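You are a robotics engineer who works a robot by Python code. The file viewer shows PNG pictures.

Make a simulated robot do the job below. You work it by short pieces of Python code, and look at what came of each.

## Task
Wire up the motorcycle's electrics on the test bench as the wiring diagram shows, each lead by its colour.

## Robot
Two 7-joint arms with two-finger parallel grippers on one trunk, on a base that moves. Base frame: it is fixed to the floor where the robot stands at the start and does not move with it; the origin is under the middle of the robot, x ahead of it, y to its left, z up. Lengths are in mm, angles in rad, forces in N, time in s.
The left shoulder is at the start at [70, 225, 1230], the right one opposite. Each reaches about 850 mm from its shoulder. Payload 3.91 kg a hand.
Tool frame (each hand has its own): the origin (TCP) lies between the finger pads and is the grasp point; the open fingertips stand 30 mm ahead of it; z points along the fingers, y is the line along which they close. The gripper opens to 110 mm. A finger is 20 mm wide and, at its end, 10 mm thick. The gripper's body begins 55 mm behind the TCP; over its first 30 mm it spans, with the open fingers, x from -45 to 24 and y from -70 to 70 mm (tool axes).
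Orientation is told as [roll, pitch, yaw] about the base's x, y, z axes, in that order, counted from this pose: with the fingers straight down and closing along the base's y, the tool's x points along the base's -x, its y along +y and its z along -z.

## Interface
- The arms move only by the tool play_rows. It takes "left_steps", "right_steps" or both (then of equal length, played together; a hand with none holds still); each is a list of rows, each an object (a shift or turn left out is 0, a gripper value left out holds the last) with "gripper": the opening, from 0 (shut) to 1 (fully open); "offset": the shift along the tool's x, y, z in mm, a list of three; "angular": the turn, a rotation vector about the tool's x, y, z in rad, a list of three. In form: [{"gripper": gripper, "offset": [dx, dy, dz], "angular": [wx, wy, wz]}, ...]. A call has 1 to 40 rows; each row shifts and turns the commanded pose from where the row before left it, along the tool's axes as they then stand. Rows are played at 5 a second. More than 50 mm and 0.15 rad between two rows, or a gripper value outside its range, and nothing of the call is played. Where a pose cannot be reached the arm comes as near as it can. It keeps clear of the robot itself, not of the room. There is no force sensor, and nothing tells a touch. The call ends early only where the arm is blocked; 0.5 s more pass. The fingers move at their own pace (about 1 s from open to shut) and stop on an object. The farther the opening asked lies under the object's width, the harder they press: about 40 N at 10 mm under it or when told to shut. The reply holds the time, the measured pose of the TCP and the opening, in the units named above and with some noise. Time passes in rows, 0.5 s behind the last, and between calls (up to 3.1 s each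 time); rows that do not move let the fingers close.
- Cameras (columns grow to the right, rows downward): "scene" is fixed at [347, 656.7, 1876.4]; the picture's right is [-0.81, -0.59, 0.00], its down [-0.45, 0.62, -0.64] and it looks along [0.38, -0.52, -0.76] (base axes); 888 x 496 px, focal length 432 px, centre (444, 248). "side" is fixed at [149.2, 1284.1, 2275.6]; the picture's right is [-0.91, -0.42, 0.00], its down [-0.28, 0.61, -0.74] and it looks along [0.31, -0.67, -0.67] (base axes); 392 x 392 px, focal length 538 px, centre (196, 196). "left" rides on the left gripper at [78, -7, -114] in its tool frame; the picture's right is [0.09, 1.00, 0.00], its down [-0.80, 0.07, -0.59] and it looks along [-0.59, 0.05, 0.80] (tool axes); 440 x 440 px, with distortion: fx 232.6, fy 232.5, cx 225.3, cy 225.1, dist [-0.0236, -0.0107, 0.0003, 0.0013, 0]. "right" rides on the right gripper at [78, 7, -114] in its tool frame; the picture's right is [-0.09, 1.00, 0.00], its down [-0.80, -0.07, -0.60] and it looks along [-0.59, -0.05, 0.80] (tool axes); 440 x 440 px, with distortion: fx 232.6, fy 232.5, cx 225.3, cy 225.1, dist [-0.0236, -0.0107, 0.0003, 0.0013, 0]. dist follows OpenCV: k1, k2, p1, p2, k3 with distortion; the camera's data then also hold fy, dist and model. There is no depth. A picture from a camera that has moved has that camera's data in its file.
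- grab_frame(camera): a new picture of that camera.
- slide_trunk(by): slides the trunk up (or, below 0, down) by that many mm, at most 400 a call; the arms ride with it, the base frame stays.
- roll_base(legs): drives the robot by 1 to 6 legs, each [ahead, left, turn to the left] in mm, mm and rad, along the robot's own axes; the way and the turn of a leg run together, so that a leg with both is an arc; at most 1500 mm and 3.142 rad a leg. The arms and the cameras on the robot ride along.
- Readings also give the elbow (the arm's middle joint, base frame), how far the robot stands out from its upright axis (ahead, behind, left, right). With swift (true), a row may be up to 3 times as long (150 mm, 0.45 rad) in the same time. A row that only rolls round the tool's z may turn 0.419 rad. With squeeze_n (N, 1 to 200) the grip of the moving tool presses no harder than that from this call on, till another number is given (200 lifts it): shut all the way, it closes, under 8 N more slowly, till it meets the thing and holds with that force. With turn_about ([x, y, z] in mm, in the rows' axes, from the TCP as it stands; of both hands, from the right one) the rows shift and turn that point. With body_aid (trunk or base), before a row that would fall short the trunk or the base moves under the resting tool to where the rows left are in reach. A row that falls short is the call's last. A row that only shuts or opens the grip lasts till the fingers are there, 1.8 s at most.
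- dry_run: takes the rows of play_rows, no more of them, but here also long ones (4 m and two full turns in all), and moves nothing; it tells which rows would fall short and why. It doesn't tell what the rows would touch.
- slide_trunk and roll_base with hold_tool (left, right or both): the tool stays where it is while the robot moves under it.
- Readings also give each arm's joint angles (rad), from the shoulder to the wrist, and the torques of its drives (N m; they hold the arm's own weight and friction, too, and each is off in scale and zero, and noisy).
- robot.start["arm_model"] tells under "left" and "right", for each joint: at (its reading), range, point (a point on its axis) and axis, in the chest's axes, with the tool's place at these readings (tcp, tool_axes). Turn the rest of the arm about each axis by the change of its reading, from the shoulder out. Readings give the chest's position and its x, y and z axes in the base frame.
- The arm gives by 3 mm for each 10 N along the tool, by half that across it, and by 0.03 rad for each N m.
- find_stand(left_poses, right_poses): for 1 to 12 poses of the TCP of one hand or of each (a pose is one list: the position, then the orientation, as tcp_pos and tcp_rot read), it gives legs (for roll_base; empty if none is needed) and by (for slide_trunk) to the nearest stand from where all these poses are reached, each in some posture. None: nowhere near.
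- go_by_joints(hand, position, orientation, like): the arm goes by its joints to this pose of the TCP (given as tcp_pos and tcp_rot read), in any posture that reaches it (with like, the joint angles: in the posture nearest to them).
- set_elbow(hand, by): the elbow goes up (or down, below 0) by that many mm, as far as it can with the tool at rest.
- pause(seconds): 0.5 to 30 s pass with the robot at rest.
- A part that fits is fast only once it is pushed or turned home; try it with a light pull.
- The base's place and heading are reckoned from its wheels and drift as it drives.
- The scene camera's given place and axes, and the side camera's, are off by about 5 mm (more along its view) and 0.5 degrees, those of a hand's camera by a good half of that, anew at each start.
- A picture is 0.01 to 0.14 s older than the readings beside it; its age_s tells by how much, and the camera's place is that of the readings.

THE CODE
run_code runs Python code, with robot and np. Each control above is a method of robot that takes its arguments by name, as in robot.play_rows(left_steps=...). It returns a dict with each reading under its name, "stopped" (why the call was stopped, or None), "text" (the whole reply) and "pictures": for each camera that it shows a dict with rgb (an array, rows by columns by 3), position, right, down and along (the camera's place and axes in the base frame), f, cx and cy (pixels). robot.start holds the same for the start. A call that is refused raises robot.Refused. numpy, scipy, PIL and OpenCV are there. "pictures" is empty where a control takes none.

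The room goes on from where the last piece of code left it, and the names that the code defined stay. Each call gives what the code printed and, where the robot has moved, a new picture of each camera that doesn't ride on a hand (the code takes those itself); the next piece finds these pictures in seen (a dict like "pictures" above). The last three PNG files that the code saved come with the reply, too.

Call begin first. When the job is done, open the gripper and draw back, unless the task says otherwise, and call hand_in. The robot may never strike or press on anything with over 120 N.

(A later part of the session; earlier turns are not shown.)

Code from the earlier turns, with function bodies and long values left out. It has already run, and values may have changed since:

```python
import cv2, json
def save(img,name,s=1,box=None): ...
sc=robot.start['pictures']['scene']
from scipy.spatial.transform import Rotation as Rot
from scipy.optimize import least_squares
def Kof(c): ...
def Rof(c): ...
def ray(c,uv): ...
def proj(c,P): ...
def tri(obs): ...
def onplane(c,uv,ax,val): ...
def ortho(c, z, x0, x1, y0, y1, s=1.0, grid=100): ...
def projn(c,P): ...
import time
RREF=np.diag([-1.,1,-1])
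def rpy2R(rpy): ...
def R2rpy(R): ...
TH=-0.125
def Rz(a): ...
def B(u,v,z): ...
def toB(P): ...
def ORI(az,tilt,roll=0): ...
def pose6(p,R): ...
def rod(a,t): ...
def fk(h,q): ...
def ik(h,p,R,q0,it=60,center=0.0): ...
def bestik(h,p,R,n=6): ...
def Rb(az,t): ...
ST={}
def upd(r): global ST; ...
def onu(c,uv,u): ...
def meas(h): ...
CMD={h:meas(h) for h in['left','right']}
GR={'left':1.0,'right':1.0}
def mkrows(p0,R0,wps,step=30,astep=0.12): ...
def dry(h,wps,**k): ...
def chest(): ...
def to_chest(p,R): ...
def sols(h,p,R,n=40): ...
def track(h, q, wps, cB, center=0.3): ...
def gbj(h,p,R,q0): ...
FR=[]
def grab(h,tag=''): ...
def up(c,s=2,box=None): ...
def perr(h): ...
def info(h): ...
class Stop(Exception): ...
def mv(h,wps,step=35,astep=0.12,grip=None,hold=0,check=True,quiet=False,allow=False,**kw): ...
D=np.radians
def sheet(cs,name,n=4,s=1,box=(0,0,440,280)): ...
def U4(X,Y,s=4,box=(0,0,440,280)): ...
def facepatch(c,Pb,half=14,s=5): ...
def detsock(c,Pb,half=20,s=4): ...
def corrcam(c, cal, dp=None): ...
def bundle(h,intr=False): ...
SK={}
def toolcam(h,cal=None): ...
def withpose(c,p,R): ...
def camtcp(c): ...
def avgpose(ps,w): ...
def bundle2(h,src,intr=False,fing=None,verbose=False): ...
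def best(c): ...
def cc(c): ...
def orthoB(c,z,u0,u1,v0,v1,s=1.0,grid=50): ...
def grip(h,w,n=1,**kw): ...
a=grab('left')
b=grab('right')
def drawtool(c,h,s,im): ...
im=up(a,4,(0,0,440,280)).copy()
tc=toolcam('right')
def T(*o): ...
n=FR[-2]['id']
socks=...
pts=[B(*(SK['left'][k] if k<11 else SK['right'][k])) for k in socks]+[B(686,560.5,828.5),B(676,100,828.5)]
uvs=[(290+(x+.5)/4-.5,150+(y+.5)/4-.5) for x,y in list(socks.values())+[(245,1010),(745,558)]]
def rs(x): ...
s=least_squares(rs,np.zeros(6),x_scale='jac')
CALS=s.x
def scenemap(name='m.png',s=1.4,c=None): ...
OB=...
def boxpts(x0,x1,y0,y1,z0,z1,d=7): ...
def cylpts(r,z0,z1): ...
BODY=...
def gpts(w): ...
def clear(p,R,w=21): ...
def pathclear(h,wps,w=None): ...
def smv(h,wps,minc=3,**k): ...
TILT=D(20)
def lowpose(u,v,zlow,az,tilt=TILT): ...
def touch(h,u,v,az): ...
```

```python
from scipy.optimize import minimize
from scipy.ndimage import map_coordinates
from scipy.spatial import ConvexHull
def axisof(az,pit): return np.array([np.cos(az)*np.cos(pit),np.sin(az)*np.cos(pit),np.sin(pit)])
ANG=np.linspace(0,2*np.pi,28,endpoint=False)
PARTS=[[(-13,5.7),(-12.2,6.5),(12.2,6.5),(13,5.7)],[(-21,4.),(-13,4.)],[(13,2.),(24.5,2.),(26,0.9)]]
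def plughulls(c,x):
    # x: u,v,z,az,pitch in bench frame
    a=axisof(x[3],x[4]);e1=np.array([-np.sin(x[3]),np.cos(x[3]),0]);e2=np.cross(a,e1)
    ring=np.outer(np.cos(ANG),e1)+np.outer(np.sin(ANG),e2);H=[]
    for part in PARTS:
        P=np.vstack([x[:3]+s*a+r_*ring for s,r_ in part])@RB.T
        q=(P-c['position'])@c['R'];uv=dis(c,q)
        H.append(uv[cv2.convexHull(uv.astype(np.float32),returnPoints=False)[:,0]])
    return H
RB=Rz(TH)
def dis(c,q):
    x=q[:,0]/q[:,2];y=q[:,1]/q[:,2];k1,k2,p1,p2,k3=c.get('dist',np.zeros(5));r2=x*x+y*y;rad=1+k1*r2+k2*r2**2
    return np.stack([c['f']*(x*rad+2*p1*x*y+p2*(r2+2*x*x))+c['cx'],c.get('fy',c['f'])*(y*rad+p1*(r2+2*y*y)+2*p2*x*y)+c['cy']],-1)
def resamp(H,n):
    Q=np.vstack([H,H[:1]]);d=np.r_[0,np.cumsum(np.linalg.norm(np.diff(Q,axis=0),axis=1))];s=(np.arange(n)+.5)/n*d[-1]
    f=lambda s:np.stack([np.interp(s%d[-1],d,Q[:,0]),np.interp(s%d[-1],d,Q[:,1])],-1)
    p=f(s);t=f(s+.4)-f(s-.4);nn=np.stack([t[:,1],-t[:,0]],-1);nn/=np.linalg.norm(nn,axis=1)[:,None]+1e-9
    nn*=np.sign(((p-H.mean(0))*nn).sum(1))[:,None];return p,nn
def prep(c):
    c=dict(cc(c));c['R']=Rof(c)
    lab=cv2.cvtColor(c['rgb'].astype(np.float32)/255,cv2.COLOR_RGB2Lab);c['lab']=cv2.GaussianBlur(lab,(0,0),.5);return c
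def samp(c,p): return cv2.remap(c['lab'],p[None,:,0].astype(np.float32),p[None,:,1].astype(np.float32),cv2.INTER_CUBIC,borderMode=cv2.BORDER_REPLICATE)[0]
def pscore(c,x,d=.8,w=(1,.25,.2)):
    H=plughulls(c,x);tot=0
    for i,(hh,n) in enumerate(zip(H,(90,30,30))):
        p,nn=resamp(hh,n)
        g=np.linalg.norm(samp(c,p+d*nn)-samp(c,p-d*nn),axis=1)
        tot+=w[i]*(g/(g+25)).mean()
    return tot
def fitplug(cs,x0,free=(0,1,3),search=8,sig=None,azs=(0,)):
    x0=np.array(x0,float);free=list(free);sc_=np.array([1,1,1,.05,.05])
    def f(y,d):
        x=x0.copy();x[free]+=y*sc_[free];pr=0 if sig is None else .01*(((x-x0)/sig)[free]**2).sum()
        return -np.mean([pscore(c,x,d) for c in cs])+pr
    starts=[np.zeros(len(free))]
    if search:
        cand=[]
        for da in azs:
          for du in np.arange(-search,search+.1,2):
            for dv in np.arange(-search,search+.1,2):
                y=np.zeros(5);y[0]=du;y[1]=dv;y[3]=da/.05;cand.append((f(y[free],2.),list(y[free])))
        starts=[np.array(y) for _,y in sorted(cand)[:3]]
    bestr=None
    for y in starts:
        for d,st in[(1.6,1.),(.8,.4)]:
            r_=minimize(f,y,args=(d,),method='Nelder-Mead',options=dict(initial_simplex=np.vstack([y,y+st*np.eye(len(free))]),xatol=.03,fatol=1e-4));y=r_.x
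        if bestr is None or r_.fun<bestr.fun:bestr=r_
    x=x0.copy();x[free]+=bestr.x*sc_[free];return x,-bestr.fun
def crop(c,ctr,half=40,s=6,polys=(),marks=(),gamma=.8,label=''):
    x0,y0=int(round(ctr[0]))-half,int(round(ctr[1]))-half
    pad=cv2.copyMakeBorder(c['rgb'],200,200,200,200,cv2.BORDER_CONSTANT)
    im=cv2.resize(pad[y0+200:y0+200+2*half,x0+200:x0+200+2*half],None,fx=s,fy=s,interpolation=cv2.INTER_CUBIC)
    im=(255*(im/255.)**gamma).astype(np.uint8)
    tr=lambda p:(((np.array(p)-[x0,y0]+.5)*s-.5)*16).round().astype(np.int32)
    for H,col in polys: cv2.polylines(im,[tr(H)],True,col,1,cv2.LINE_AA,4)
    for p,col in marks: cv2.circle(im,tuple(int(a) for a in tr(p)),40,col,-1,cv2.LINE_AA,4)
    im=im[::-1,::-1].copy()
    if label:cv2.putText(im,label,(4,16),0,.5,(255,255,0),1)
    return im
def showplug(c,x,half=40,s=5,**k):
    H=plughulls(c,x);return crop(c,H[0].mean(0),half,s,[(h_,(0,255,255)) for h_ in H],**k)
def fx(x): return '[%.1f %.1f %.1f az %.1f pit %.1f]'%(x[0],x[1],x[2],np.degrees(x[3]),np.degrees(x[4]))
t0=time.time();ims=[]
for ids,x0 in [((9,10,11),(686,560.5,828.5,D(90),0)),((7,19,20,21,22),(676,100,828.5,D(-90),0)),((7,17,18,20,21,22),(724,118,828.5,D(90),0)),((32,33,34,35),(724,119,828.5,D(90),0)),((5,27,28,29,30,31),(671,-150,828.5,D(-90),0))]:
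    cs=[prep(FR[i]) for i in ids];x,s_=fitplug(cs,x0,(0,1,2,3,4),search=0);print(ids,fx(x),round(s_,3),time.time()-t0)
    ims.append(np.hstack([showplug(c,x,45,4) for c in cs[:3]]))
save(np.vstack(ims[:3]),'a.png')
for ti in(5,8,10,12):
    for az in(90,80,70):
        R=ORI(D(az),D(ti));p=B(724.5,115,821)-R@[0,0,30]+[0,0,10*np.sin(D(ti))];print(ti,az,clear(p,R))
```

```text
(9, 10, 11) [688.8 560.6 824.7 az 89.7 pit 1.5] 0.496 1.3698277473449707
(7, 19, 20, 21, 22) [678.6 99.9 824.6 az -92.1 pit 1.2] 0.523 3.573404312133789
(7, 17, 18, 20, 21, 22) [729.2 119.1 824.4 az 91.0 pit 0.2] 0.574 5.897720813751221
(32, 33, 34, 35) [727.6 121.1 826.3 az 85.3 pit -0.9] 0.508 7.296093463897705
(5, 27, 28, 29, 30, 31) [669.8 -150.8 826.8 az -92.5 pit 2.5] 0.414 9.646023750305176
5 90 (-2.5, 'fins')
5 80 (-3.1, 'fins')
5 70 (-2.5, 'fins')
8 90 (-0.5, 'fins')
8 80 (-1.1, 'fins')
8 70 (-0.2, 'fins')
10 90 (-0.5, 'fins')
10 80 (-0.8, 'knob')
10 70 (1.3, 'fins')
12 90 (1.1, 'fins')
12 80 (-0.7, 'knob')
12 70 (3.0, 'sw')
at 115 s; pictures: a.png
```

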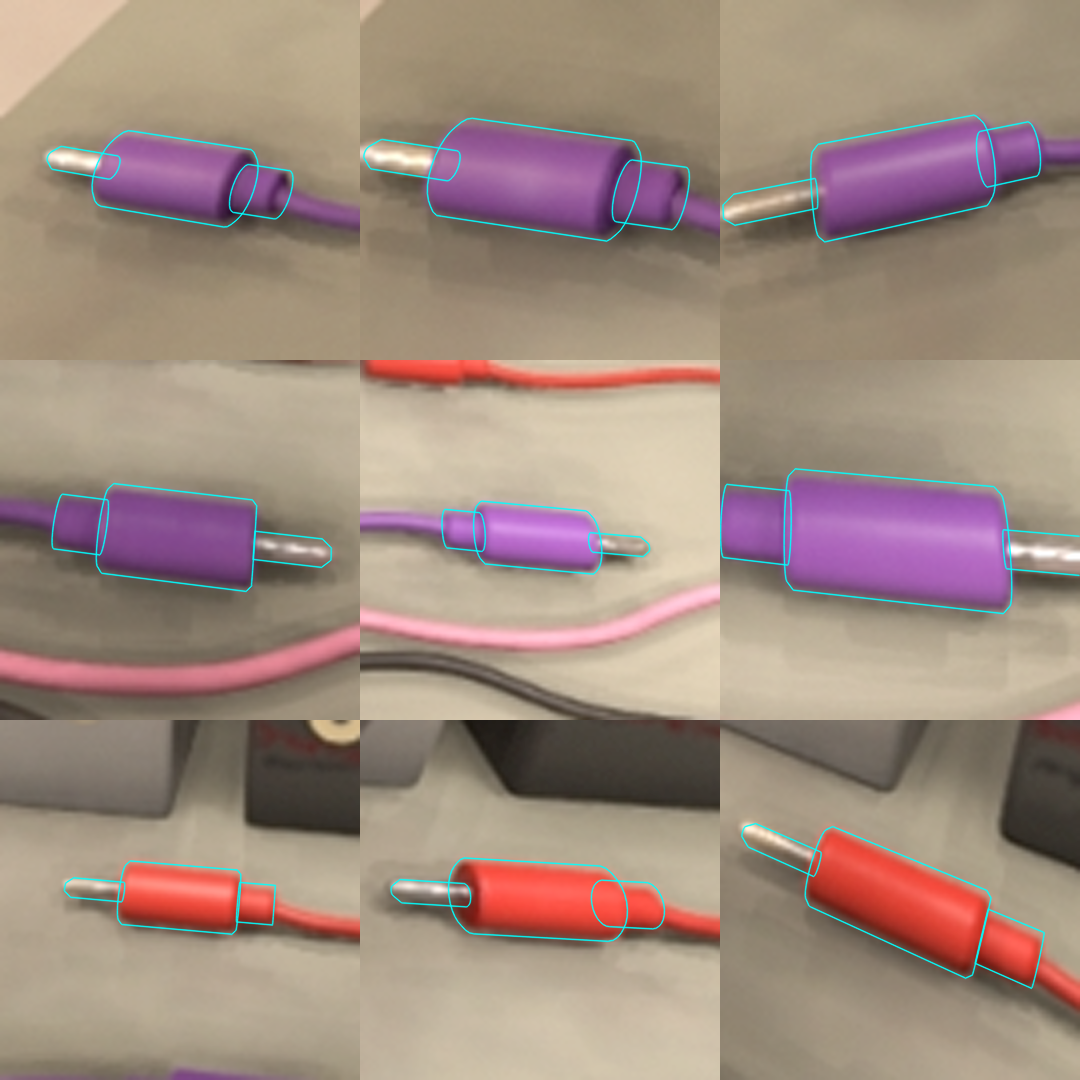

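```python
def setparts(r_,hl,pl,rl,rr):
    global PARTS
    PARTS=[[(-hl,r_-.6),(-hl+.6,r_),(hl-.6,r_),(hl,r_-.6)],[(-hl-rl,rr),(-hl,rr)],[(hl,2.),(hl+pl-1.5,2.),(hl+pl,0.9)]]
for ids,x0 in [((9,10,11,12,14),(688,560.5,826,D(90),0)),((7,19,20,21,22),(678,100,826,D(-90),0)),((7,8,17,18,19,20,21,22),(728,119,826,D(90),0)),((32,33,34,35),(727,121,826,D(90),0)),((5,27,28,29,30,31),(670,-150,826.5,D(-90),0)),((8,13,14,15,16,17,19),(662,307,826,D(90),0))]:
    cs=[prep(FR[i]) for i in ids];setparts(6.2,13,13,8,3.8);x,_=fitplug(cs,x0,(0,1,2,3),search=0)
    def f(y):
        setparts(*y[4:]);return -np.mean([pscore(c,np.r_[y[:3],y[3]*.05,0]) for c in cs])
    y=np.r_[x[:3],x[3]/.05,6.2,13,13,8,3.8]
    for k in range(2):
        r_=minimize(f,y,method='Nelder-Mead',options=dict(initial_simplex=np.vstack([y,y+.5*np.eye(9)]),xatol=.03,fatol=1e-4));y=r_.x
    print(y[:3],round(np.degrees(y[3]*.05),1),y[4:],round(-r_.fun,3))
```

```text
[687.72 560.08 825.84] 88.6 [ 5.79 13.09 13.49  7.72  3.28] 0.589
[678.28  99.95 825.16] -91.3 [ 5.78 12.96 12.7   7.89  3.45] 0.595
[728.49 119.02 825.31] 90.0 [ 5.72 12.99 12.8   8.03  3.19] 0.647
[726.97 121.04 827.47] 88.0 [ 5.38 12.59 13.16  9.04  3.05] 0.567
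[ 669.67 -150.77  828.22] -88.6 [ 5.67 12.67 12.65  7.89  3.33] 0.473
[659.82 308.3  825.98] 91.2 [ 5.9  12.62 13.19  8.18  3.42] 0.508
at 115 s; pictures: none, as the robot has not moved
```

```python
setparts(5.8,12.9,13,8,3.35)
ZP={'left':825.6,'right':827.5};ZLOW={'left':820.3,'right':821.3}
def gpose(x,h,tilt,back=2.,az=None,dz=0):
    # fingers' middle line crosses the plug axis `back` mm behind the plug centre; lowest corner at ZLOW
    az=x[3] if az is None else az;R=ORI(az,tilt)
    g=B(x[0]-back*np.cos(x[3]),x[1]-back*np.sin(x[3]),826.)
    zt=30-((826-ZLOW[h])-10*np.sin(tilt))/np.cos(tilt)
    return g-R@[0,0,zt]+[0,0,dz],R
x=np.array([728,119.5,826,D(89),0])
for back in(2,8):
  for ti in(10,13,16,20,25,30):
    print(back,ti,[(az,clear(*gpose(x,'left',D(ti),back,D(az)))) for az in(89,75,65,55,45,35)])
```

```text
2 10 [(89, (-1.9, 'fins')), (75, (-0.7, 'fins')), (65, (0.6, 'fins')), (55, (2.4, 'fins')), (45, (5.3, 'fins')), (35, (7.1, 'fins'))]
2 13 [(89, (0.9, 'fins')), (75, (-0.2, 'knob')), (65, (1.7, 'sw')), (55, (4.2, 'sw')), (45, (6.5, 'sw')), (35, (9.6, 'sw'))]
2 16 [(89, (-2.3, 'knob')), (75, (-0.1, 'knob')), (65, (-0.1, 'sw')), (55, (4.1, 'sw')), (45, (7.7, 'sw')), (35, (9.7, 'sw'))]
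2 20 [(89, (-8.7, 'knob')), (75, (-3.0, 'sw')), (65, (-0.8, 'sw')), (55, (4.0, 'sw')), (45, (8.4, 'sw')), (35, (9.9, 'sw'))]
2 25 [(89, (-10.9, 'knob')), (75, (-7.0, 'sw')), (65, (-1.7, 'sw')), (55, (4.5, 'sw')), (45, (8.7, 'sw')), (35, (10.3, 'sw'))]
2 30 [(89, (-11.6, 'sw')), (75, (-9.5, 'sw')), (65, (-2.2, 'sw')), (55, (5.4, 'sw')), (45, (9.1, 'sw')), (35, (10.9, 'sw'))]
8 10 [(89, (-0.7, 'fins')), (75, (-1.5, 'knob')), (65, (2.1, 'sw')), (55, (3.4, 'sw')), (45, (5.5, 'sw')), (35, (5.2, 'knob'))]
8 13 [(89, (-3.4, 'knob')), (75, (-1.3, 'knob')), (65, (1.7, 'sw')), (55, (4.3, 'sw')), (45, (6.2, 'knob')), (35, (7.9, 'knob'))]
8 16 [(89, (-6.6, 'knob')), (75, (-1.5, 'knob')), (65, (-0.1, 'sw')), (55, (4.1, 'sw')), (45, (6.1, 'knob')), (35, (9.8, 'sw'))]
8 20 [(89, (-10.9, 'knob')), (75, (-3.0, 'sw')), (65, (-0.8, 'sw')), (55, (4.1, 'sw')), (45, (8.4, 'sw')), (35, (10.0, 'sw'))]
8 25 [(89, (-10.9, 'knob')), (75, (-7.0, 'sw')), (65, (-1.7, 'sw')), (55, (4.6, 'sw')), (45, (8.7, 'sw')), (35, (10.4, 'sw'))]
8 30 [(89, (-11.6, 'sw')), (75, (-9.4, 'sw')), (65, (-2.2, 'sw')), (55, (5.5, 'sw')), (45, (9.2, 'sw')), (35, (11.0, 'sw'))]
at 115 s; pictures: none, as the robot has not moved
```

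```python
def gpose(x,h,tilt,back=2.,az=None,dz=0,roll=0.,w=20):
    az=x[3] if az is None else az;R=ORI(az,tilt);a=B(np.cos(az),np.sin(az),0)
    R=Rot.from_rotvec(a*roll).as_matrix()@R
    g=B(x[0]-back*np.cos(x[3]),x[1]-back*np.sin(x[3]),826.)
    low=min((R@[10,s*(w/2+8),0])[2] for s in(1,-1))
    zt=30-((826-ZLOW[h])+low)/(-R[2,2])
    return g-R@[0,0,zt]+[0,0,dz],R
for ro in(-8,8):
    p,R=gpose(x,'left',D(10),roll=D(ro),w=17);print(ro,clear(p,R,17),toB(p),toB(R[:,2]))
def upz(P,dz): return (P[0]+[0,0,dz],P[1])
G=gpose(x,'left',D(10),roll=D(-8),w=17)
wps=[(B(680,300,960),ORI(D(40),D(15))),upz(G,90),upz(G,45),G]
print(dry('left',wps),pathclear('left',wps,17))
```

```text
-8 (6.4, 'fins') [724.   112.66 853.57] [ 0.14  0.17 -0.98]
8 (-4.8, 'fins') [731.75 112.52 853.57] [-0.13  0.18 -0.98]
every row is in reach (6.4, 'fins')
at 115 s; pictures: scene, side
```

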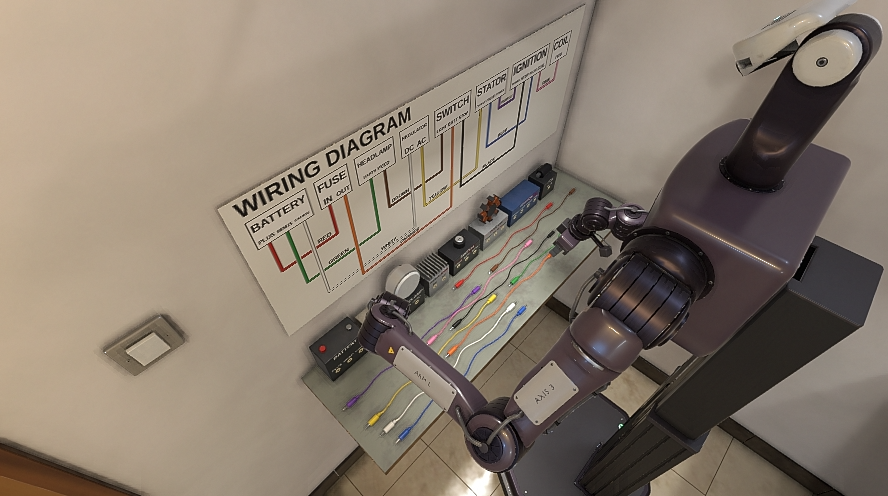

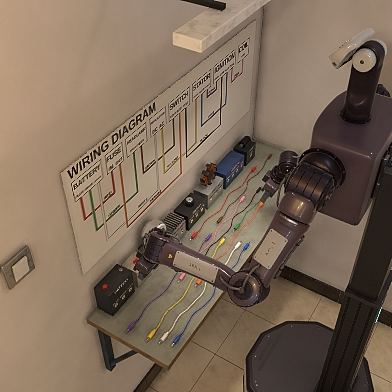

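```python
PARK={'right':(B(600,-260,1020),ORI(0,D(25))),'left':(B(600,400,1020),ORI(0,D(25)))}
smv('right',PARK['right'])
grip('left',18)
smv('left',wps[:3],hold=2)
c=prep(grab('left'));x[2]=ZP['left']
x1,s_=fitplug([c],x,search=4);print(fx(x1),s_)
save(np.hstack([showplug(c,x1,60,6),crop(c,(220,180),120,3)]),'a.png')
```

```text
right tcp [ 600.6 -261.2 1017.6] err [ 0.6 -1.2 -2.4] aerr(mrad) [-2. -3. -6.] open 21.1 q [-0.41  1.01  0.12  2.17 -1.05 -0.73  1.67] elb [ 230. -413. 1249.] out 560.0
left tcp [724.7 112.8 900.3] err [0.7 0.2 1.7] aerr(mrad) [ 4. -0. -2.] open 18.1 q [ 0.41  0.04 -0.62  1.21 -0.46 -1.49  2.6 ] elb [ 413.  294. 1131.] out 562.0
[727.7 119.2 825.6 az 89.0 pit 0.0] 0.6606549024581909
at 123 s; pictures: scene, side, a.png
```

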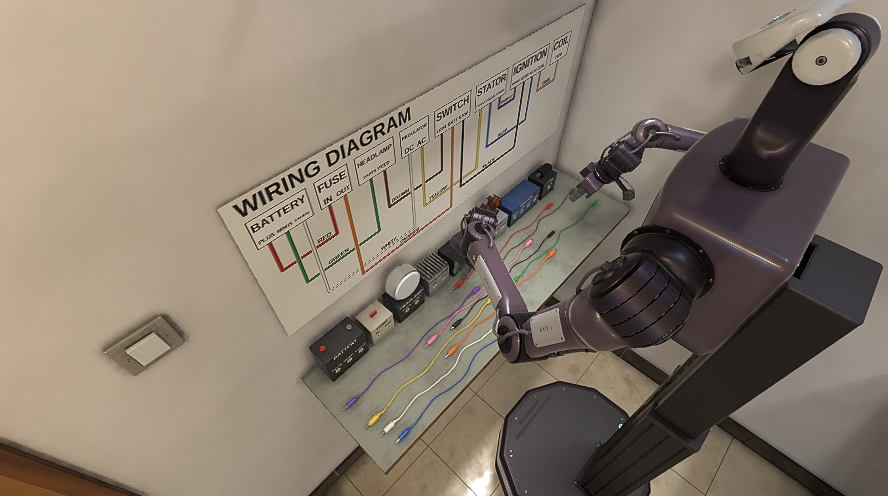

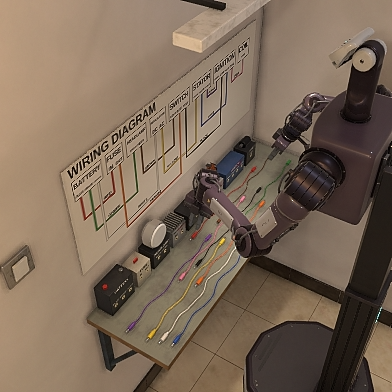

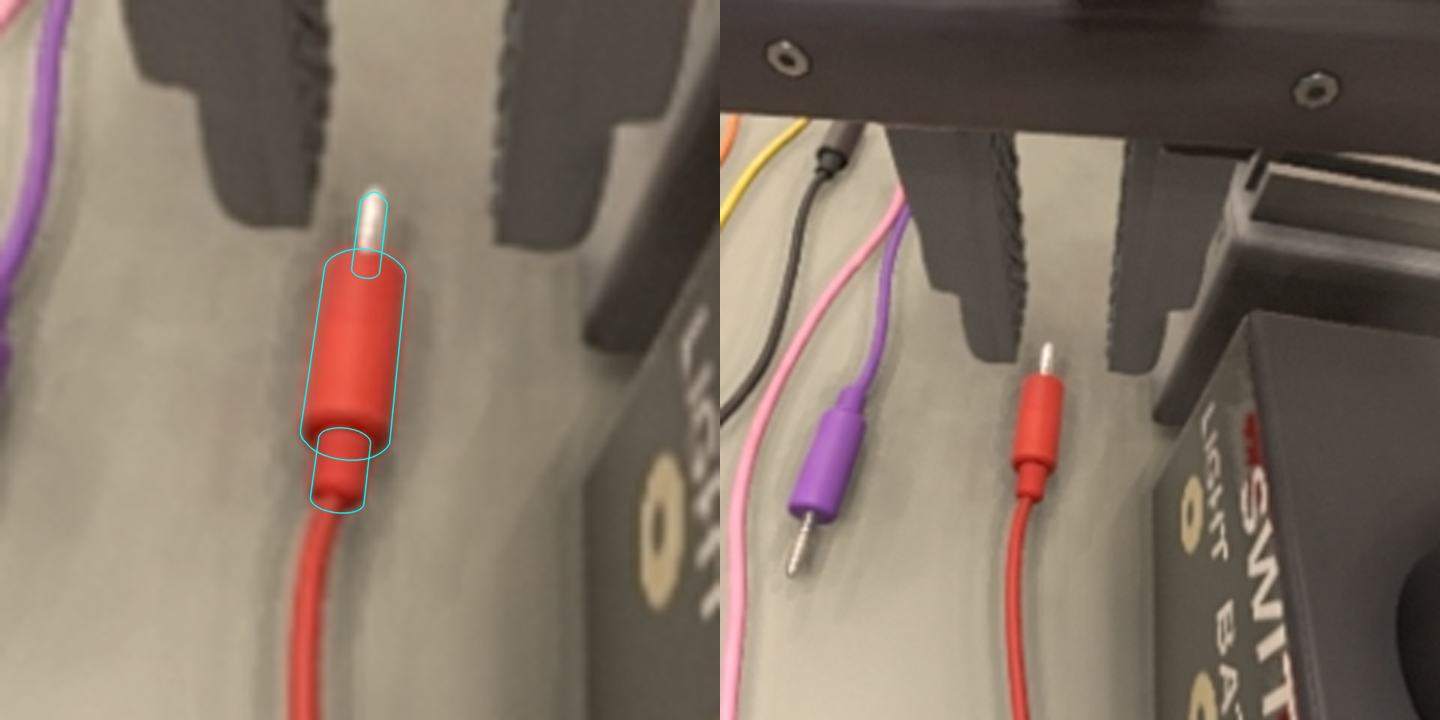

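```python
r=upd(robot.set_elbow(hand='right',by=-120));print(info('right'))
G=gpose(x1,'left',D(10),roll=D(-8),w=18)
smv('left',upz(G,12),step=20);smv('left',G,step=6,hold=1)
c0=prep(grab('left'))
grip('left',0);print(info('left'))
c1=prep(grab('left'))
smv('left',upz(G,20),step=10,hold=1)
c2=prep(grab('left'))
save(np.hstack([crop(c,(225,195),50,6) for c in(c0,c1,c2)]),'a.png')
```

```text
right tcp [ 601.6 -261.3 1018.4] err [ 1.6 -1.3 -1.6] aerr(mrad) [-2. -5. -4.] open 21.1 q [-0.28  0.41  0.39  2.12 -1.46 -1.01  1.38] elb [ 221. -286. 1133.] out 447.0
left tcp [724.6 111.1 866.9] err [ 0.9 -1.2  1.3] aerr(mrad) [ 4. -0. -2.] open 18.1 q [ 0.43  0.04 -0.69  1.1  -0.4  -1.39  2.6 ] elb [ 419.  289. 1132.] out 447.0
left tcp [724.  111.5 856.1] err [ 0.3 -0.8  2.5] aerr(mrad) [ 4. -0. -2.] open 18.1 q [ 0.44  0.04 -0.71  1.05 -0.38 -1.35  2.6 ] elb [ 422.  289. 1134.] out 447.0
left tcp [723.9 111.6 856.3] err [ 0.2 -0.7  2.7] aerr(mrad) [ 2. -6. -2.] open 10.2 q [ 0.44  0.04 -0.71  1.06 -0.38 -1.35  2.6 ] elb [ 420.  289. 1133.] out 447.0
left tcp [723.6 112.  875.3] err [-0.1 -0.4  1.7] aerr(mrad) [ 2. -6.  0.] open 10.2 q [ 0.42  0.04 -0.67  1.14 -0.4  -1.41  2.59] elb [ 416.  295. 1133.] out 447.0
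at 128 s; pictures: scene, side, a.png
```

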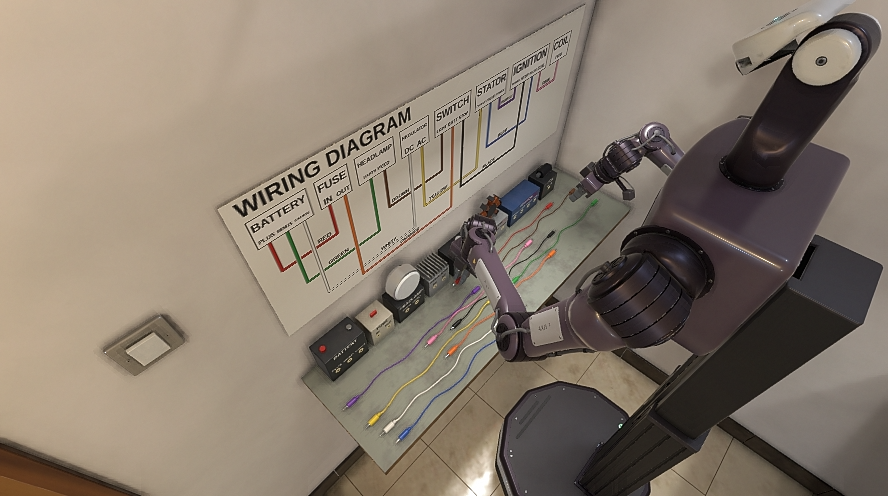

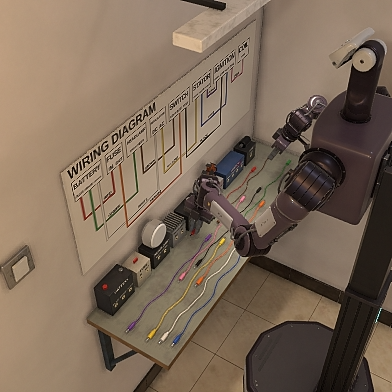

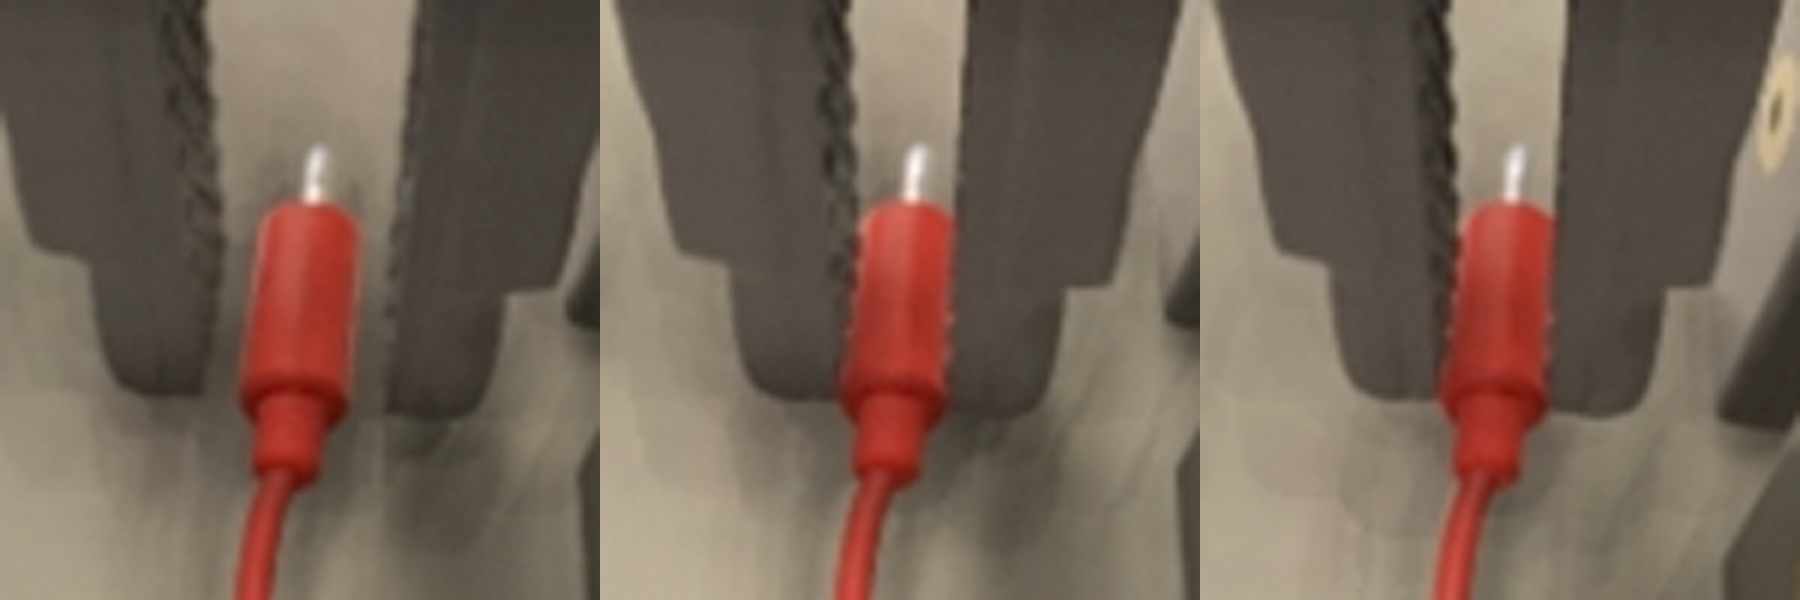

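```python
HELD={}
def tcp_of(c): return avgpose([c['cmd'],camtcp(c0:=FR[c['id']]),c['tcp']],[1,1,1])
def totool(c,x):
    p,R=tcp_of(c);return R.T@(B(*x[:3])-p),R.T@(RB@axisof(x[3],x[4]))
def fromtool(P,held):
    p,R=P;a=toB(R@held[1]);return np.r_[toB(p+R@held[0]),np.arctan2(a[1],a[0]),np.arcsin(a[2])]
def ppose(h,u,v,z,az,pit=0.,s=0.):
    # pose that puts the held plug's point at s (0 centre, 26 tip) at u,v,z
    c_,a=HELD[h];e1=np.array([0,1.,0]);e1=e1-a*(a@e1);e1/=np.linalg.norm(e1)
    At=np.array([a,e1,np.cross(a,e1)]).T
    aw=axisof(az,pit);ew=np.array([-np.sin(az),np.cos(az),0]);Aw=RB@np.array([aw,ew,np.cross(aw,ew)]).T
    R=Aw@At.T;return B(u,v,z)-R@(c_+s*a),R
xa,s_=fitplug([c0],x1,search=0);print(fx(xa),totool(c0,xa))
xb,s_=fitplug([c1],xa,search=0);print(fx(xb),totool(c1,xb))
HELD['left']=totool(c1,xb)
smv('left',[ppose('left',715,130,870,D(85)),ppose('left',692,200,870,D(75)),ppose('left',692,440,870,D(65)),ppose('left',722,480,860,D(45))],step=25)
c=prep(grab('left'));save(up(FR[-1],3,(0,0,440,280)),'a.png')
```

```text
[727.9 118.9 825.6 az 88.3 pit 0.0] (array([-1.4 ,  0.2 , 30.36]), array([-0.98, -0.01,  0.18]))
[727.6 119.1 825.6 az 89.2 pit 0.0] (array([-1.55,  0.4 , 30.41]), array([-0.98,  0.  ,  0.17]))
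left tcp [716.9 474.3 891.4] err [-0.6 -0.6  1.7] aerr(mrad) [-3. -0.  1.] open 10.1 q [ 0.26  0.5   0.02  1.18 -1.03 -1.13  1.68] elb [ 367.  438. 1152.] out 445.0
at 133 s; pictures: scene, side, a.png
```

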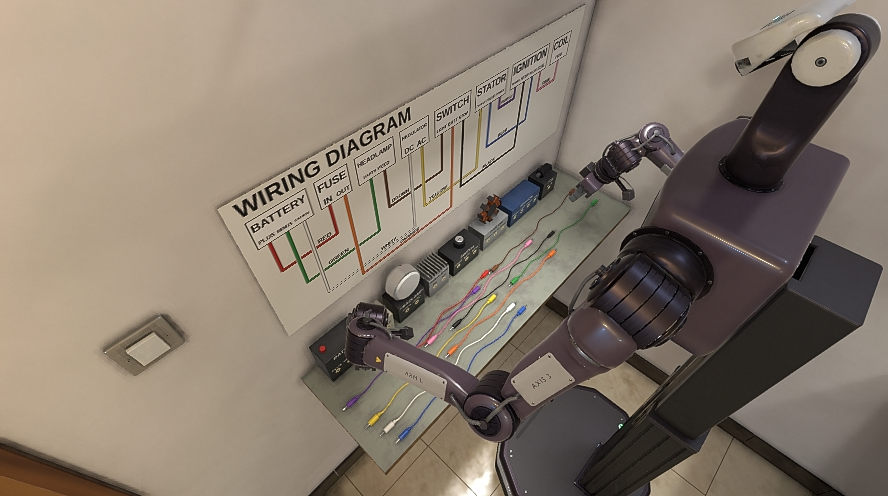

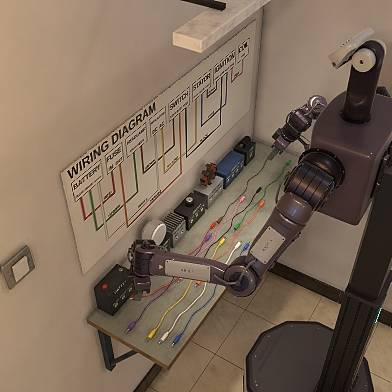

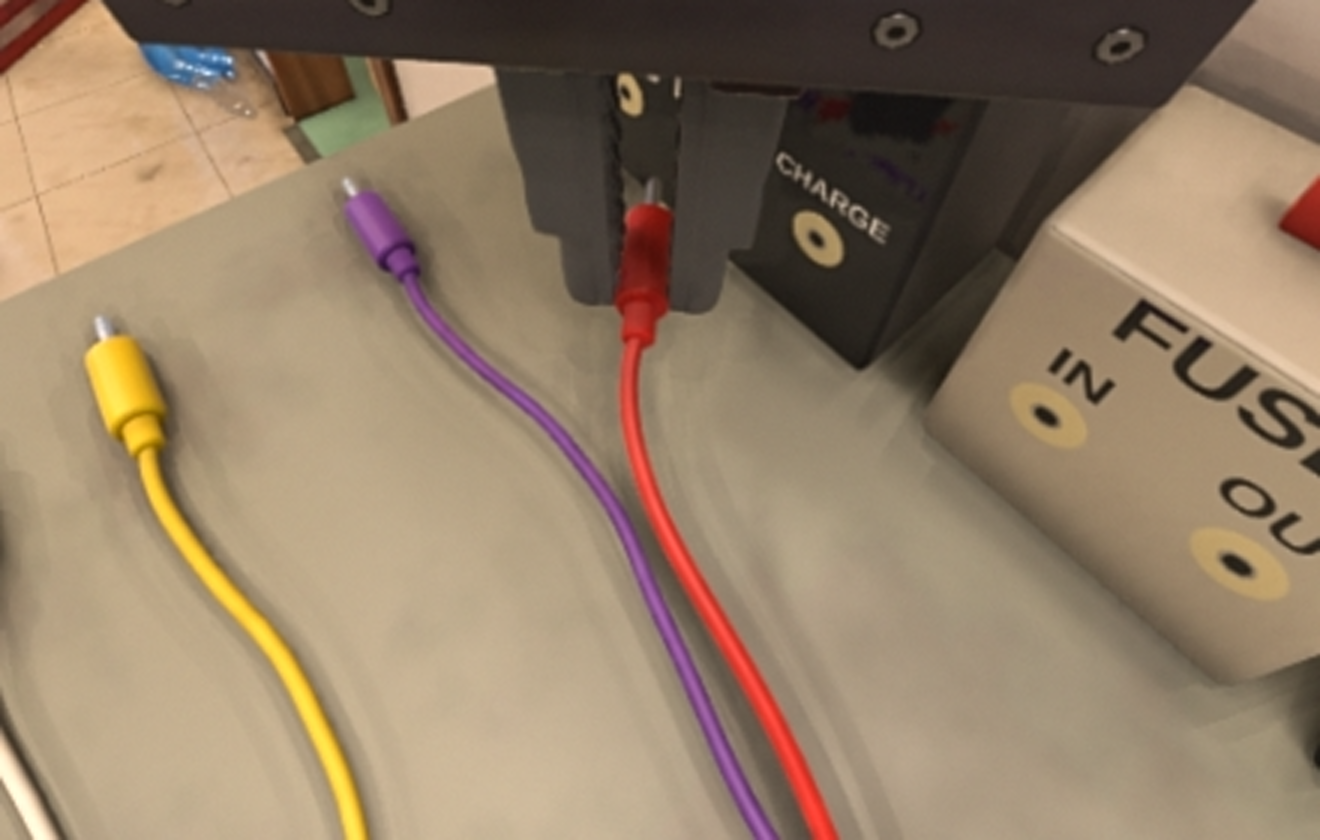

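```python
P=ppose('left',724,480,825.0,D(45));print(clear(*P,20))
smv('left',[upz(P,8),P],step=10,hold=1)
grip('left',20)
c0=prep(grab('left'))
smv('left',upz(P,45),step=15,hold=1)
c=prep(grab('left'))
x1,s_=fitplug([c],[724,480,ZP['left'],D(50),0],search=6,azs=D([-10,0,10,20]));print(fx(x1),s_)
save(np.hstack([crop(c0,(225,195),60,6),showplug(c,x1,60,6)]),'a.png')
```

```text
(-6.4, 'bat')
Traceback (most recent call last):
  File "code32", line 2, in <module>
    smv('left',[upz(P,8),P],step=10,hold=1)
    ~~~^^^^^^^^^^^^^^^^^^^^^^^^^^^^^^^^^^^^
  File "code24", line 20, in smv
    if c[0]<minc: raise Stop('clearance %s'%(c,))
                  ^^^^^^^^^^^^^^^^^^^^^^^^^^^^^^^
Stop: clearance (-6.4, 'bat')
at 133 s; pictures: none, as the robot has not moved
```

```python
for u,v,az in[(712,410,45),(715,410,35),(710,420,35),(712,420,25)]:
    print(u,v,az,clear(*ppose('left',u,v,825.0,D(az)),20),clear(*gpose([u,v,826,D(az+10),0],'left',D(15)),20))
P=ppose('left',713,415,825.0,D(35))
smv('left',[ppose('left',713,415,860,D(35)),upz(P,8),P],step=12,hold=1)
grip('left',20)
c0=prep(grab('left'))
smv('left',upz(P,45),step=15,hold=1)
c=prep(grab('left'))
x1,s_=fitplug([c],[713,415,ZP['left'],D(40),0],search=6,azs=D([-10,0,10,20]));print(fx(x1),s_)
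save(np.hstack([crop(c0,(225,195),60,6),showplug(c,x1,60,6)]),'a.png')
```

```text
712 410 45 (15.1, 'fuse') (12.3, 'fuse')
715 410 35 (16.0, 'fuse') (13.9, 'fuse')
710 420 35 (18.2, 'fuse') (15.8, 'fuse')
712 420 25 (19.5, 'fuse') (19.4, 'fuse')
left tcp [708.2 410.5 855.3] err [ 0.6 -0.3  0.6] aerr(mrad) [-2.  6.  2.] open 10.0 q [ 0.22  0.48 -0.15  1.23 -0.9  -1.07  1.58] elb [ 359.  427. 1142.] out 445.0
left tcp [707.2 410.7 901.7] err [-0.4 -0.1  2. ] aerr(mrad) [ 4. -1.  4.] open 19.9 q [ 0.21  0.45 -0.03  1.34 -1.13 -1.19  1.71] elb [ 357.  422. 1140.] out 445.0
[714.5 418.5 825.6 az 23.8 pit 0.0] 0.6228623390197754
at 137 s; pictures: scene, side, a.png
```

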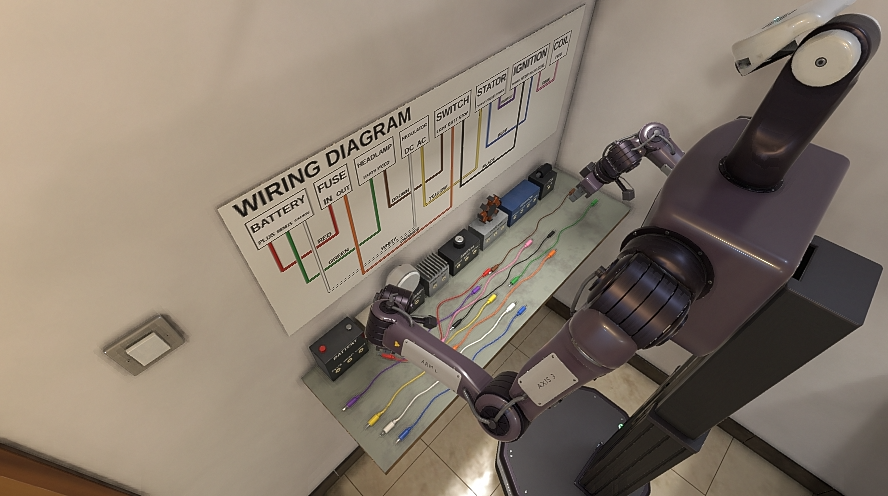

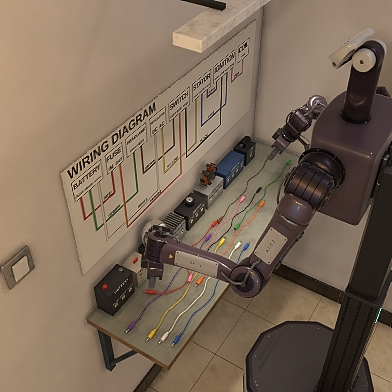

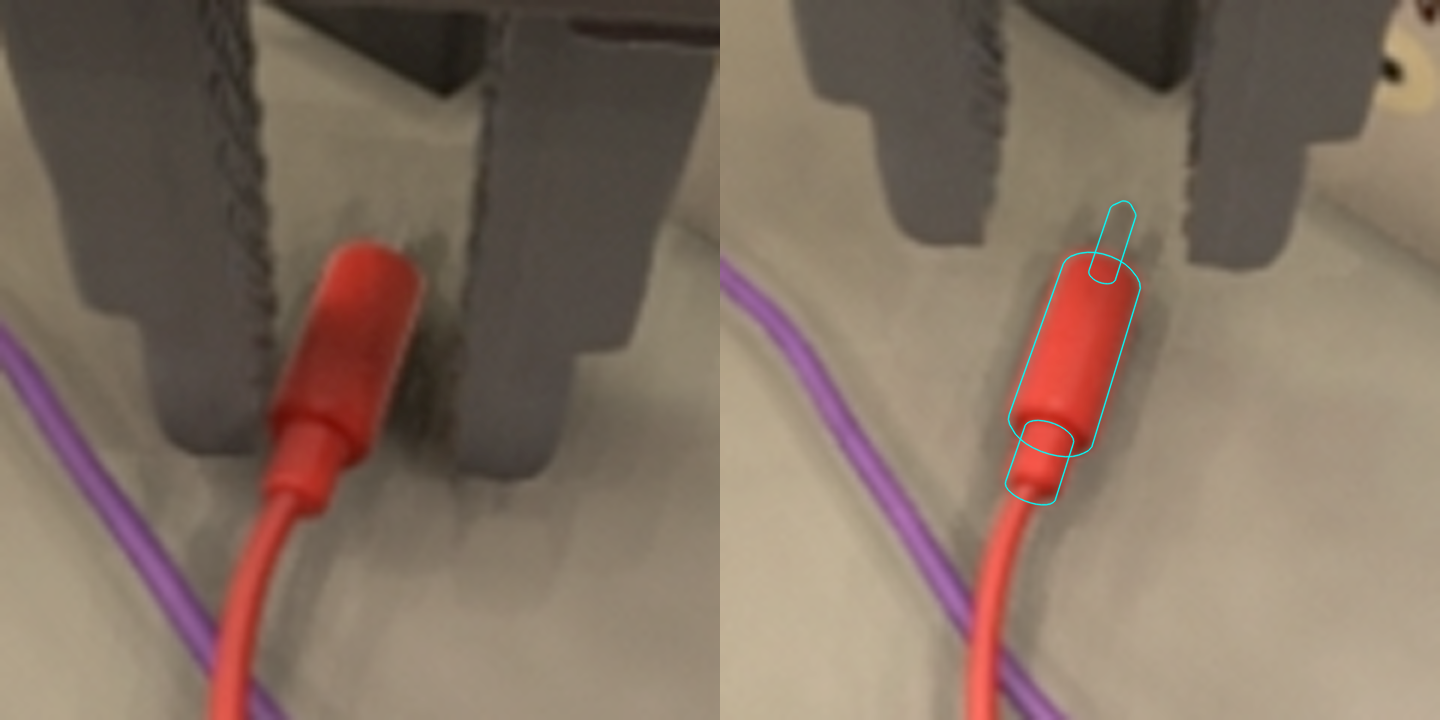

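```python
ZLOW={'left':819.0,'right':819.5}
def est(h,c): 
    # sensed pose only (two readings)
    return avgpose([camtcp(FR[c['id']]),c['tcp']],[1,1])
def take(h,x,tilt=D(15),w=20,back=2.,roll=0.,minc=3):
    if abs(GR[h]*110-w)>.5: grip(h,w)
    G=gpose(x,h,tilt,back,roll=roll,w=w)
    smv(h,upz(G,16),step=25,hold=1,quiet=True,minc=minc)
    c=prep(grab(h));x2,s_=fitplug([c],x,search=0,sig=np.array([4,4,4,.15,.15]));ims=[showplug(c,x2,50,5)]
    # plug relative to the commanded pose, so that arm offsets cancel sideways
    held=totool(c,x2);x3=fromtool(CMD[h],held);x3[3]=x2[3]
    ez=(est(h,c)[0]-CMD[h][0])[2]
    G=gpose(x3,h,tilt,back,roll=roll,w=w,dz=-ez*.8)
    smv(h,[upz(G,14),upz(G,3)],step=8,quiet=True,minc=minc,check=False);smv(h,G,step=3,quiet=True,minc=minc,check=False)
    c0=prep(grab(h));print('down',fx(x2),'ez %.1f'%ez,'low',toB(est(h,c0)[0]+est(h,c0)[1]@[10,0,30]),'press %.1f'%(est(h,c0)[0]-CMD[h][0])[2])
    grip(h,0);c1=prep(grab(h))
    smv(h,upz(G,25),step=10,hold=1,minc=minc,check=False);c2=prep(grab(h))
    return c,x2,c0,c1,c2,ims
def toolprep(c):
    # the picture with the camera placed in the tool frame, turned so that tool -x is u and tool -z is up
    t=toolcam(c['hand']);o=dict(c);M=RB@RREF
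    o['position']=M@t['position'];o['R']=M@Rof(t);o['right'],o['down'],o['along']=o['R'].T;return o
def x2held(x): return RREF@x[:3],RREF@axisof(x[3],x[4])
res=take('left',x1)
c,x2,c0,c1,c2,ims=res
for k in(c0,c1,c2):
    t_=toolprep(k);xt,s_=fitplug([t_],[2,0,-26.3,0,D(-15)],free=(0,1,3),search=0);print(fx(xt),round(s_,2));
    xu,s_=fitplug([t_],xt,free=(0,1,2,3,4),search=0);print('   free',fx(xu),round(s_,2))
    ims.append(showplug(t_,xt,30,8)[:480] if False else cv2.resize(showplug(t_,xt,25,10),(500,500)))
save(np.vstack([np.hstack(ims[:2]),np.hstack(ims[2:])]),'a.png')
```

```text
down [715.2 418.6 825.6 az 23.9 pit 0.0] ez 1.9 low [705.54 414.76 819.75] press 2.3
left tcp [707.7 416.  875.4] err [0.2 0.8 1.3] aerr(mrad) [-1. -1. -1.] open 10.2 q [ 0.15  0.58 -0.2   1.37 -0.88 -0.99  1.48] elb [ 340.  454. 1150.] out 445.0
[0.4 -0.0 -26.3 az -0.1 pit -15.0] 0.48
   free [0.1 -0.1 -25.6 az 0.1 pit -17.6] 0.48
[0.6 0.5 -26.3 az 0.8 pit -15.0] 0.47
   free [2.4 0.7 -29.8 az 0.6 pit -13.1] 0.48
[0.6 0.4 -26.3 az 0.0 pit -15.0] 0.49
   free [3.0 0.7 -31.0 az -0.1 pit -12.9] 0.49
at 142 s; pictures: scene, side, a.png
```

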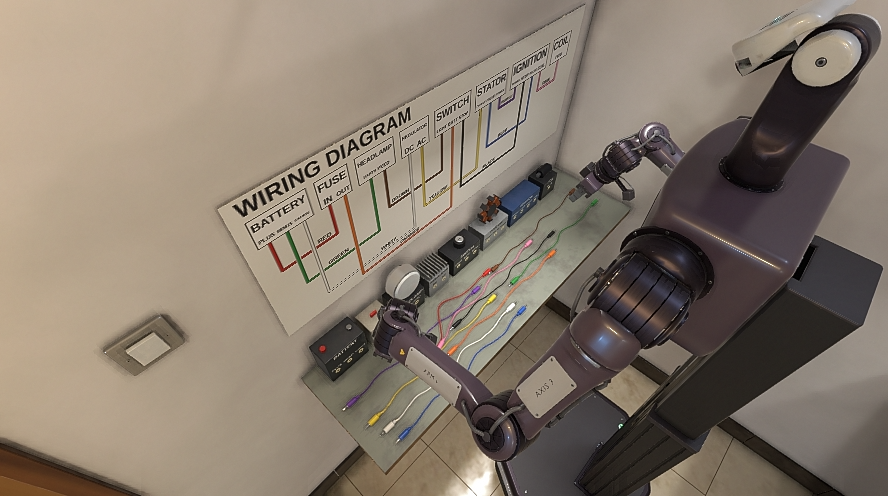

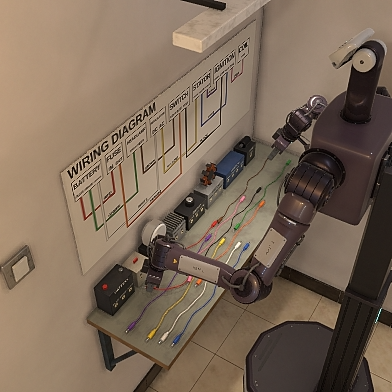

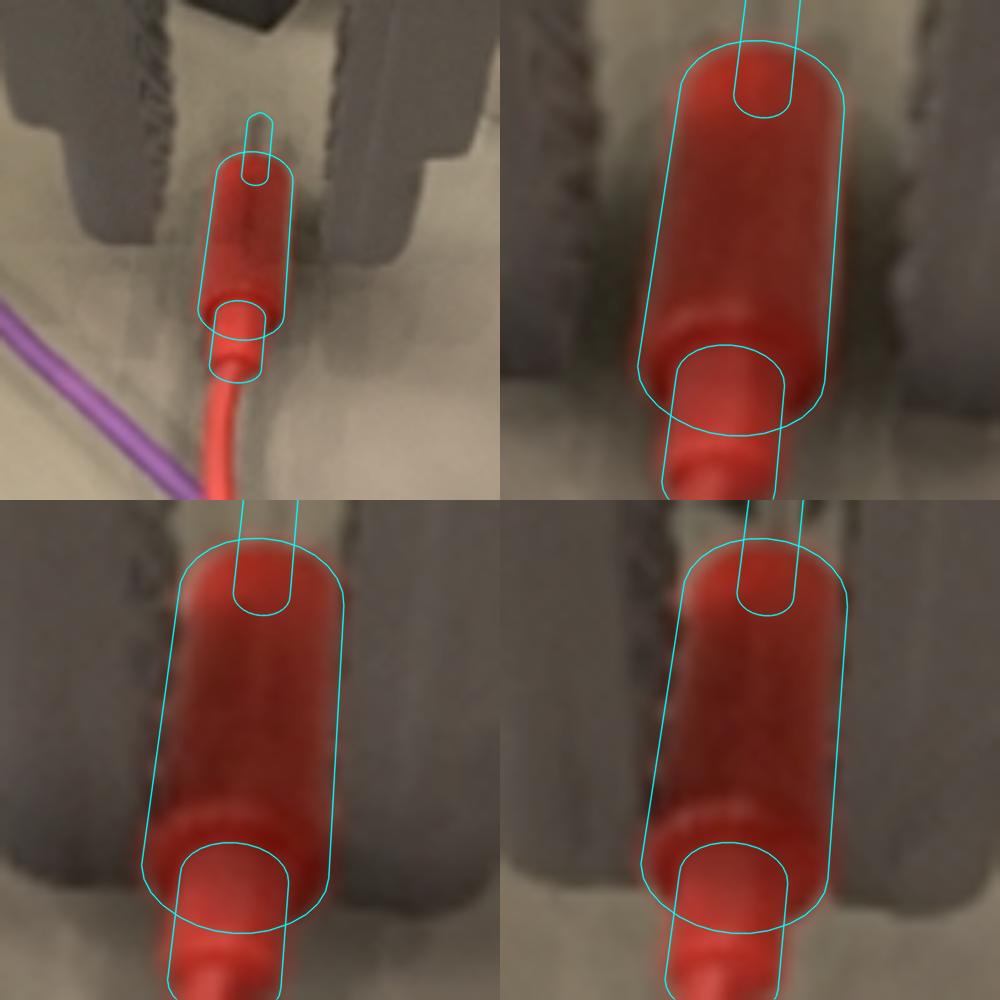

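```python
def heldfit(h,c1,c2,x):
    k=dict(c1);k['lab']=c2['lab'];k['rgb']=c2['rgb']
    p,R=tcp_of(c1);a=toB(-R[:,0]);x=np.array(x,float);x[3]=np.arctan2(a[1],a[0])
    xh,s_=fitplug([k],x,free=(0,1),search=0)
    HELD[h]=totool(c1,xh);print('held',HELD[h][0],HELD[h][1]*100,round(s_,2));return showplug(k,xh,36,7)
im=heldfit('left',c1,c2,x2)
SOCK={'left':{k:SK['left'][k].copy() for k in range(14)},'right':{k:SK['right'][k].copy() for k in range(8,20)}}
def detsock2(c,Pb,half=9,s=5,rad=4.2):
    im,uv=facepatch(c,Pb,half,s)
    g=im.astype(np.float32);g=(g[...,0]+g[...,1])/2
    n=int(rad*s)+1;yy,xx=np.mgrid[-n:n+1,-n:n+1];rr=np.hypot(xx,yy)/s
    T=cv2.GaussianBlur((rr>2.2).astype(np.float32),(0,0),0.7*s);mask=(rr<rad).astype(np.float32)
    Tm=(T-(T*mask).sum()/mask.sum())*mask;Tm/=np.linalg.norm(Tm)
    m1=cv2.filter2D(g,-1,mask)/mask.sum();m2=cv2.filter2D(g*g,-1,mask)/mask.sum()
    sc_=cv2.filter2D(g,-1,Tm)/np.sqrt(np.maximum(m2-m1*m1,20)*mask.sum())
    sc_[:n]=0;sc_[-n:]=0;sc_[:,:n]=0;sc_[:,-n:]=0
    y,x=np.unravel_index(sc_.argmax(),sc_.shape)
    def sub(a,b,c_):
        d=a-2*b+c_;return 0 if d==0 else .5*(a-c_)/d
    xs=x+sub(*sc_[y,x-1:x+2]);ys=y+sub(*sc_[y-1:y+2,x])
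    P=np.array([Pb[0],Pb[1]-(xs/s-half),Pb[2]-(ys/s-half)])
    return projn(c,B(*P))[0],float(sc_[y,x]),P
def tipof(c,h):
    x=fromtool(tcp_of(c),HELD[h]);return x[:3]+26*axisof(x[3],x[4]),x
def looksock(h,k,half=60,s=5):
    c=prep(grab(h));tip,x=tipof(c,h);marks=[];out={}
    for j in SOCK[h]:
        if abs(SOCK[h][j][1]-SOCK[h][k][1])<140:
            uv,s_,P=detsock2(c,SOCK[h][j])
            if s_>.85: marks.append((uv,(0,255,0)));out[j]=(P,s_,uv)
    print('tip',tip,'az %.1f pit %.1f'%tuple(np.degrees(x[3:])),{j:((o[0]-SOCK[h][j])[1:].round(1).tolist(),round(o[1],2)) for j,o in out.items()})
    H=plughulls(c,x);marks.append((projn(c,B(SOCK[h][k][0],tip[1],tip[2]))[0],(255,0,255)))
    return c,tip,out,crop(c,H[2].mean(0),half,s,[(h_,(0,255,255)) for h_ in H],marks)
S=SOCK['left'][0]
smv('left',[ppose('left',700,440,870,D(15)),ppose('left',S[0]-25,S[1],S[2]+5,0,s=26)],step=25)
smv('left',ppose('left',S[0]-12,S[1],S[2],0,s=26),step=8,hold=1)
c,tip,out,im2=looksock('left',0,70,7)
save(im2,'a.png')
```

```text
held [-0.32  0.38 25.87] [-96.55   0.01  26.03] 0.48
left tcp [705.1 535.8 886.1] err [0.8 0.4 0.3] aerr(mrad) [2. 4. 1.] open 10.1 q [ 0.22  0.79 -0.16  1.14 -1.   -0.61  1.01] elb [ 347.  504. 1192.] out 445.0
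left tcp [716.9 536.2 882. ] err [-0.3  0.8  1.2] aerr(mrad) [ 2.  4. -1.] open 10.1 q [ 0.28  0.76 -0.19  1.06 -0.98 -0.61  0.96] elb [ 358.  496. 1196.] out 445.0
tip [749.89 535.96 856.33] az -0.1 pit -0.2 {0: ([0.8, -0.9], 0.99), 1: ([0.6, -0.9], 0.99), 2: ([0.3, -0.8], 0.99), 3: ([0.1, -0.7], 0.99)}
at 145 s; pictures: scene, side, a.png
```

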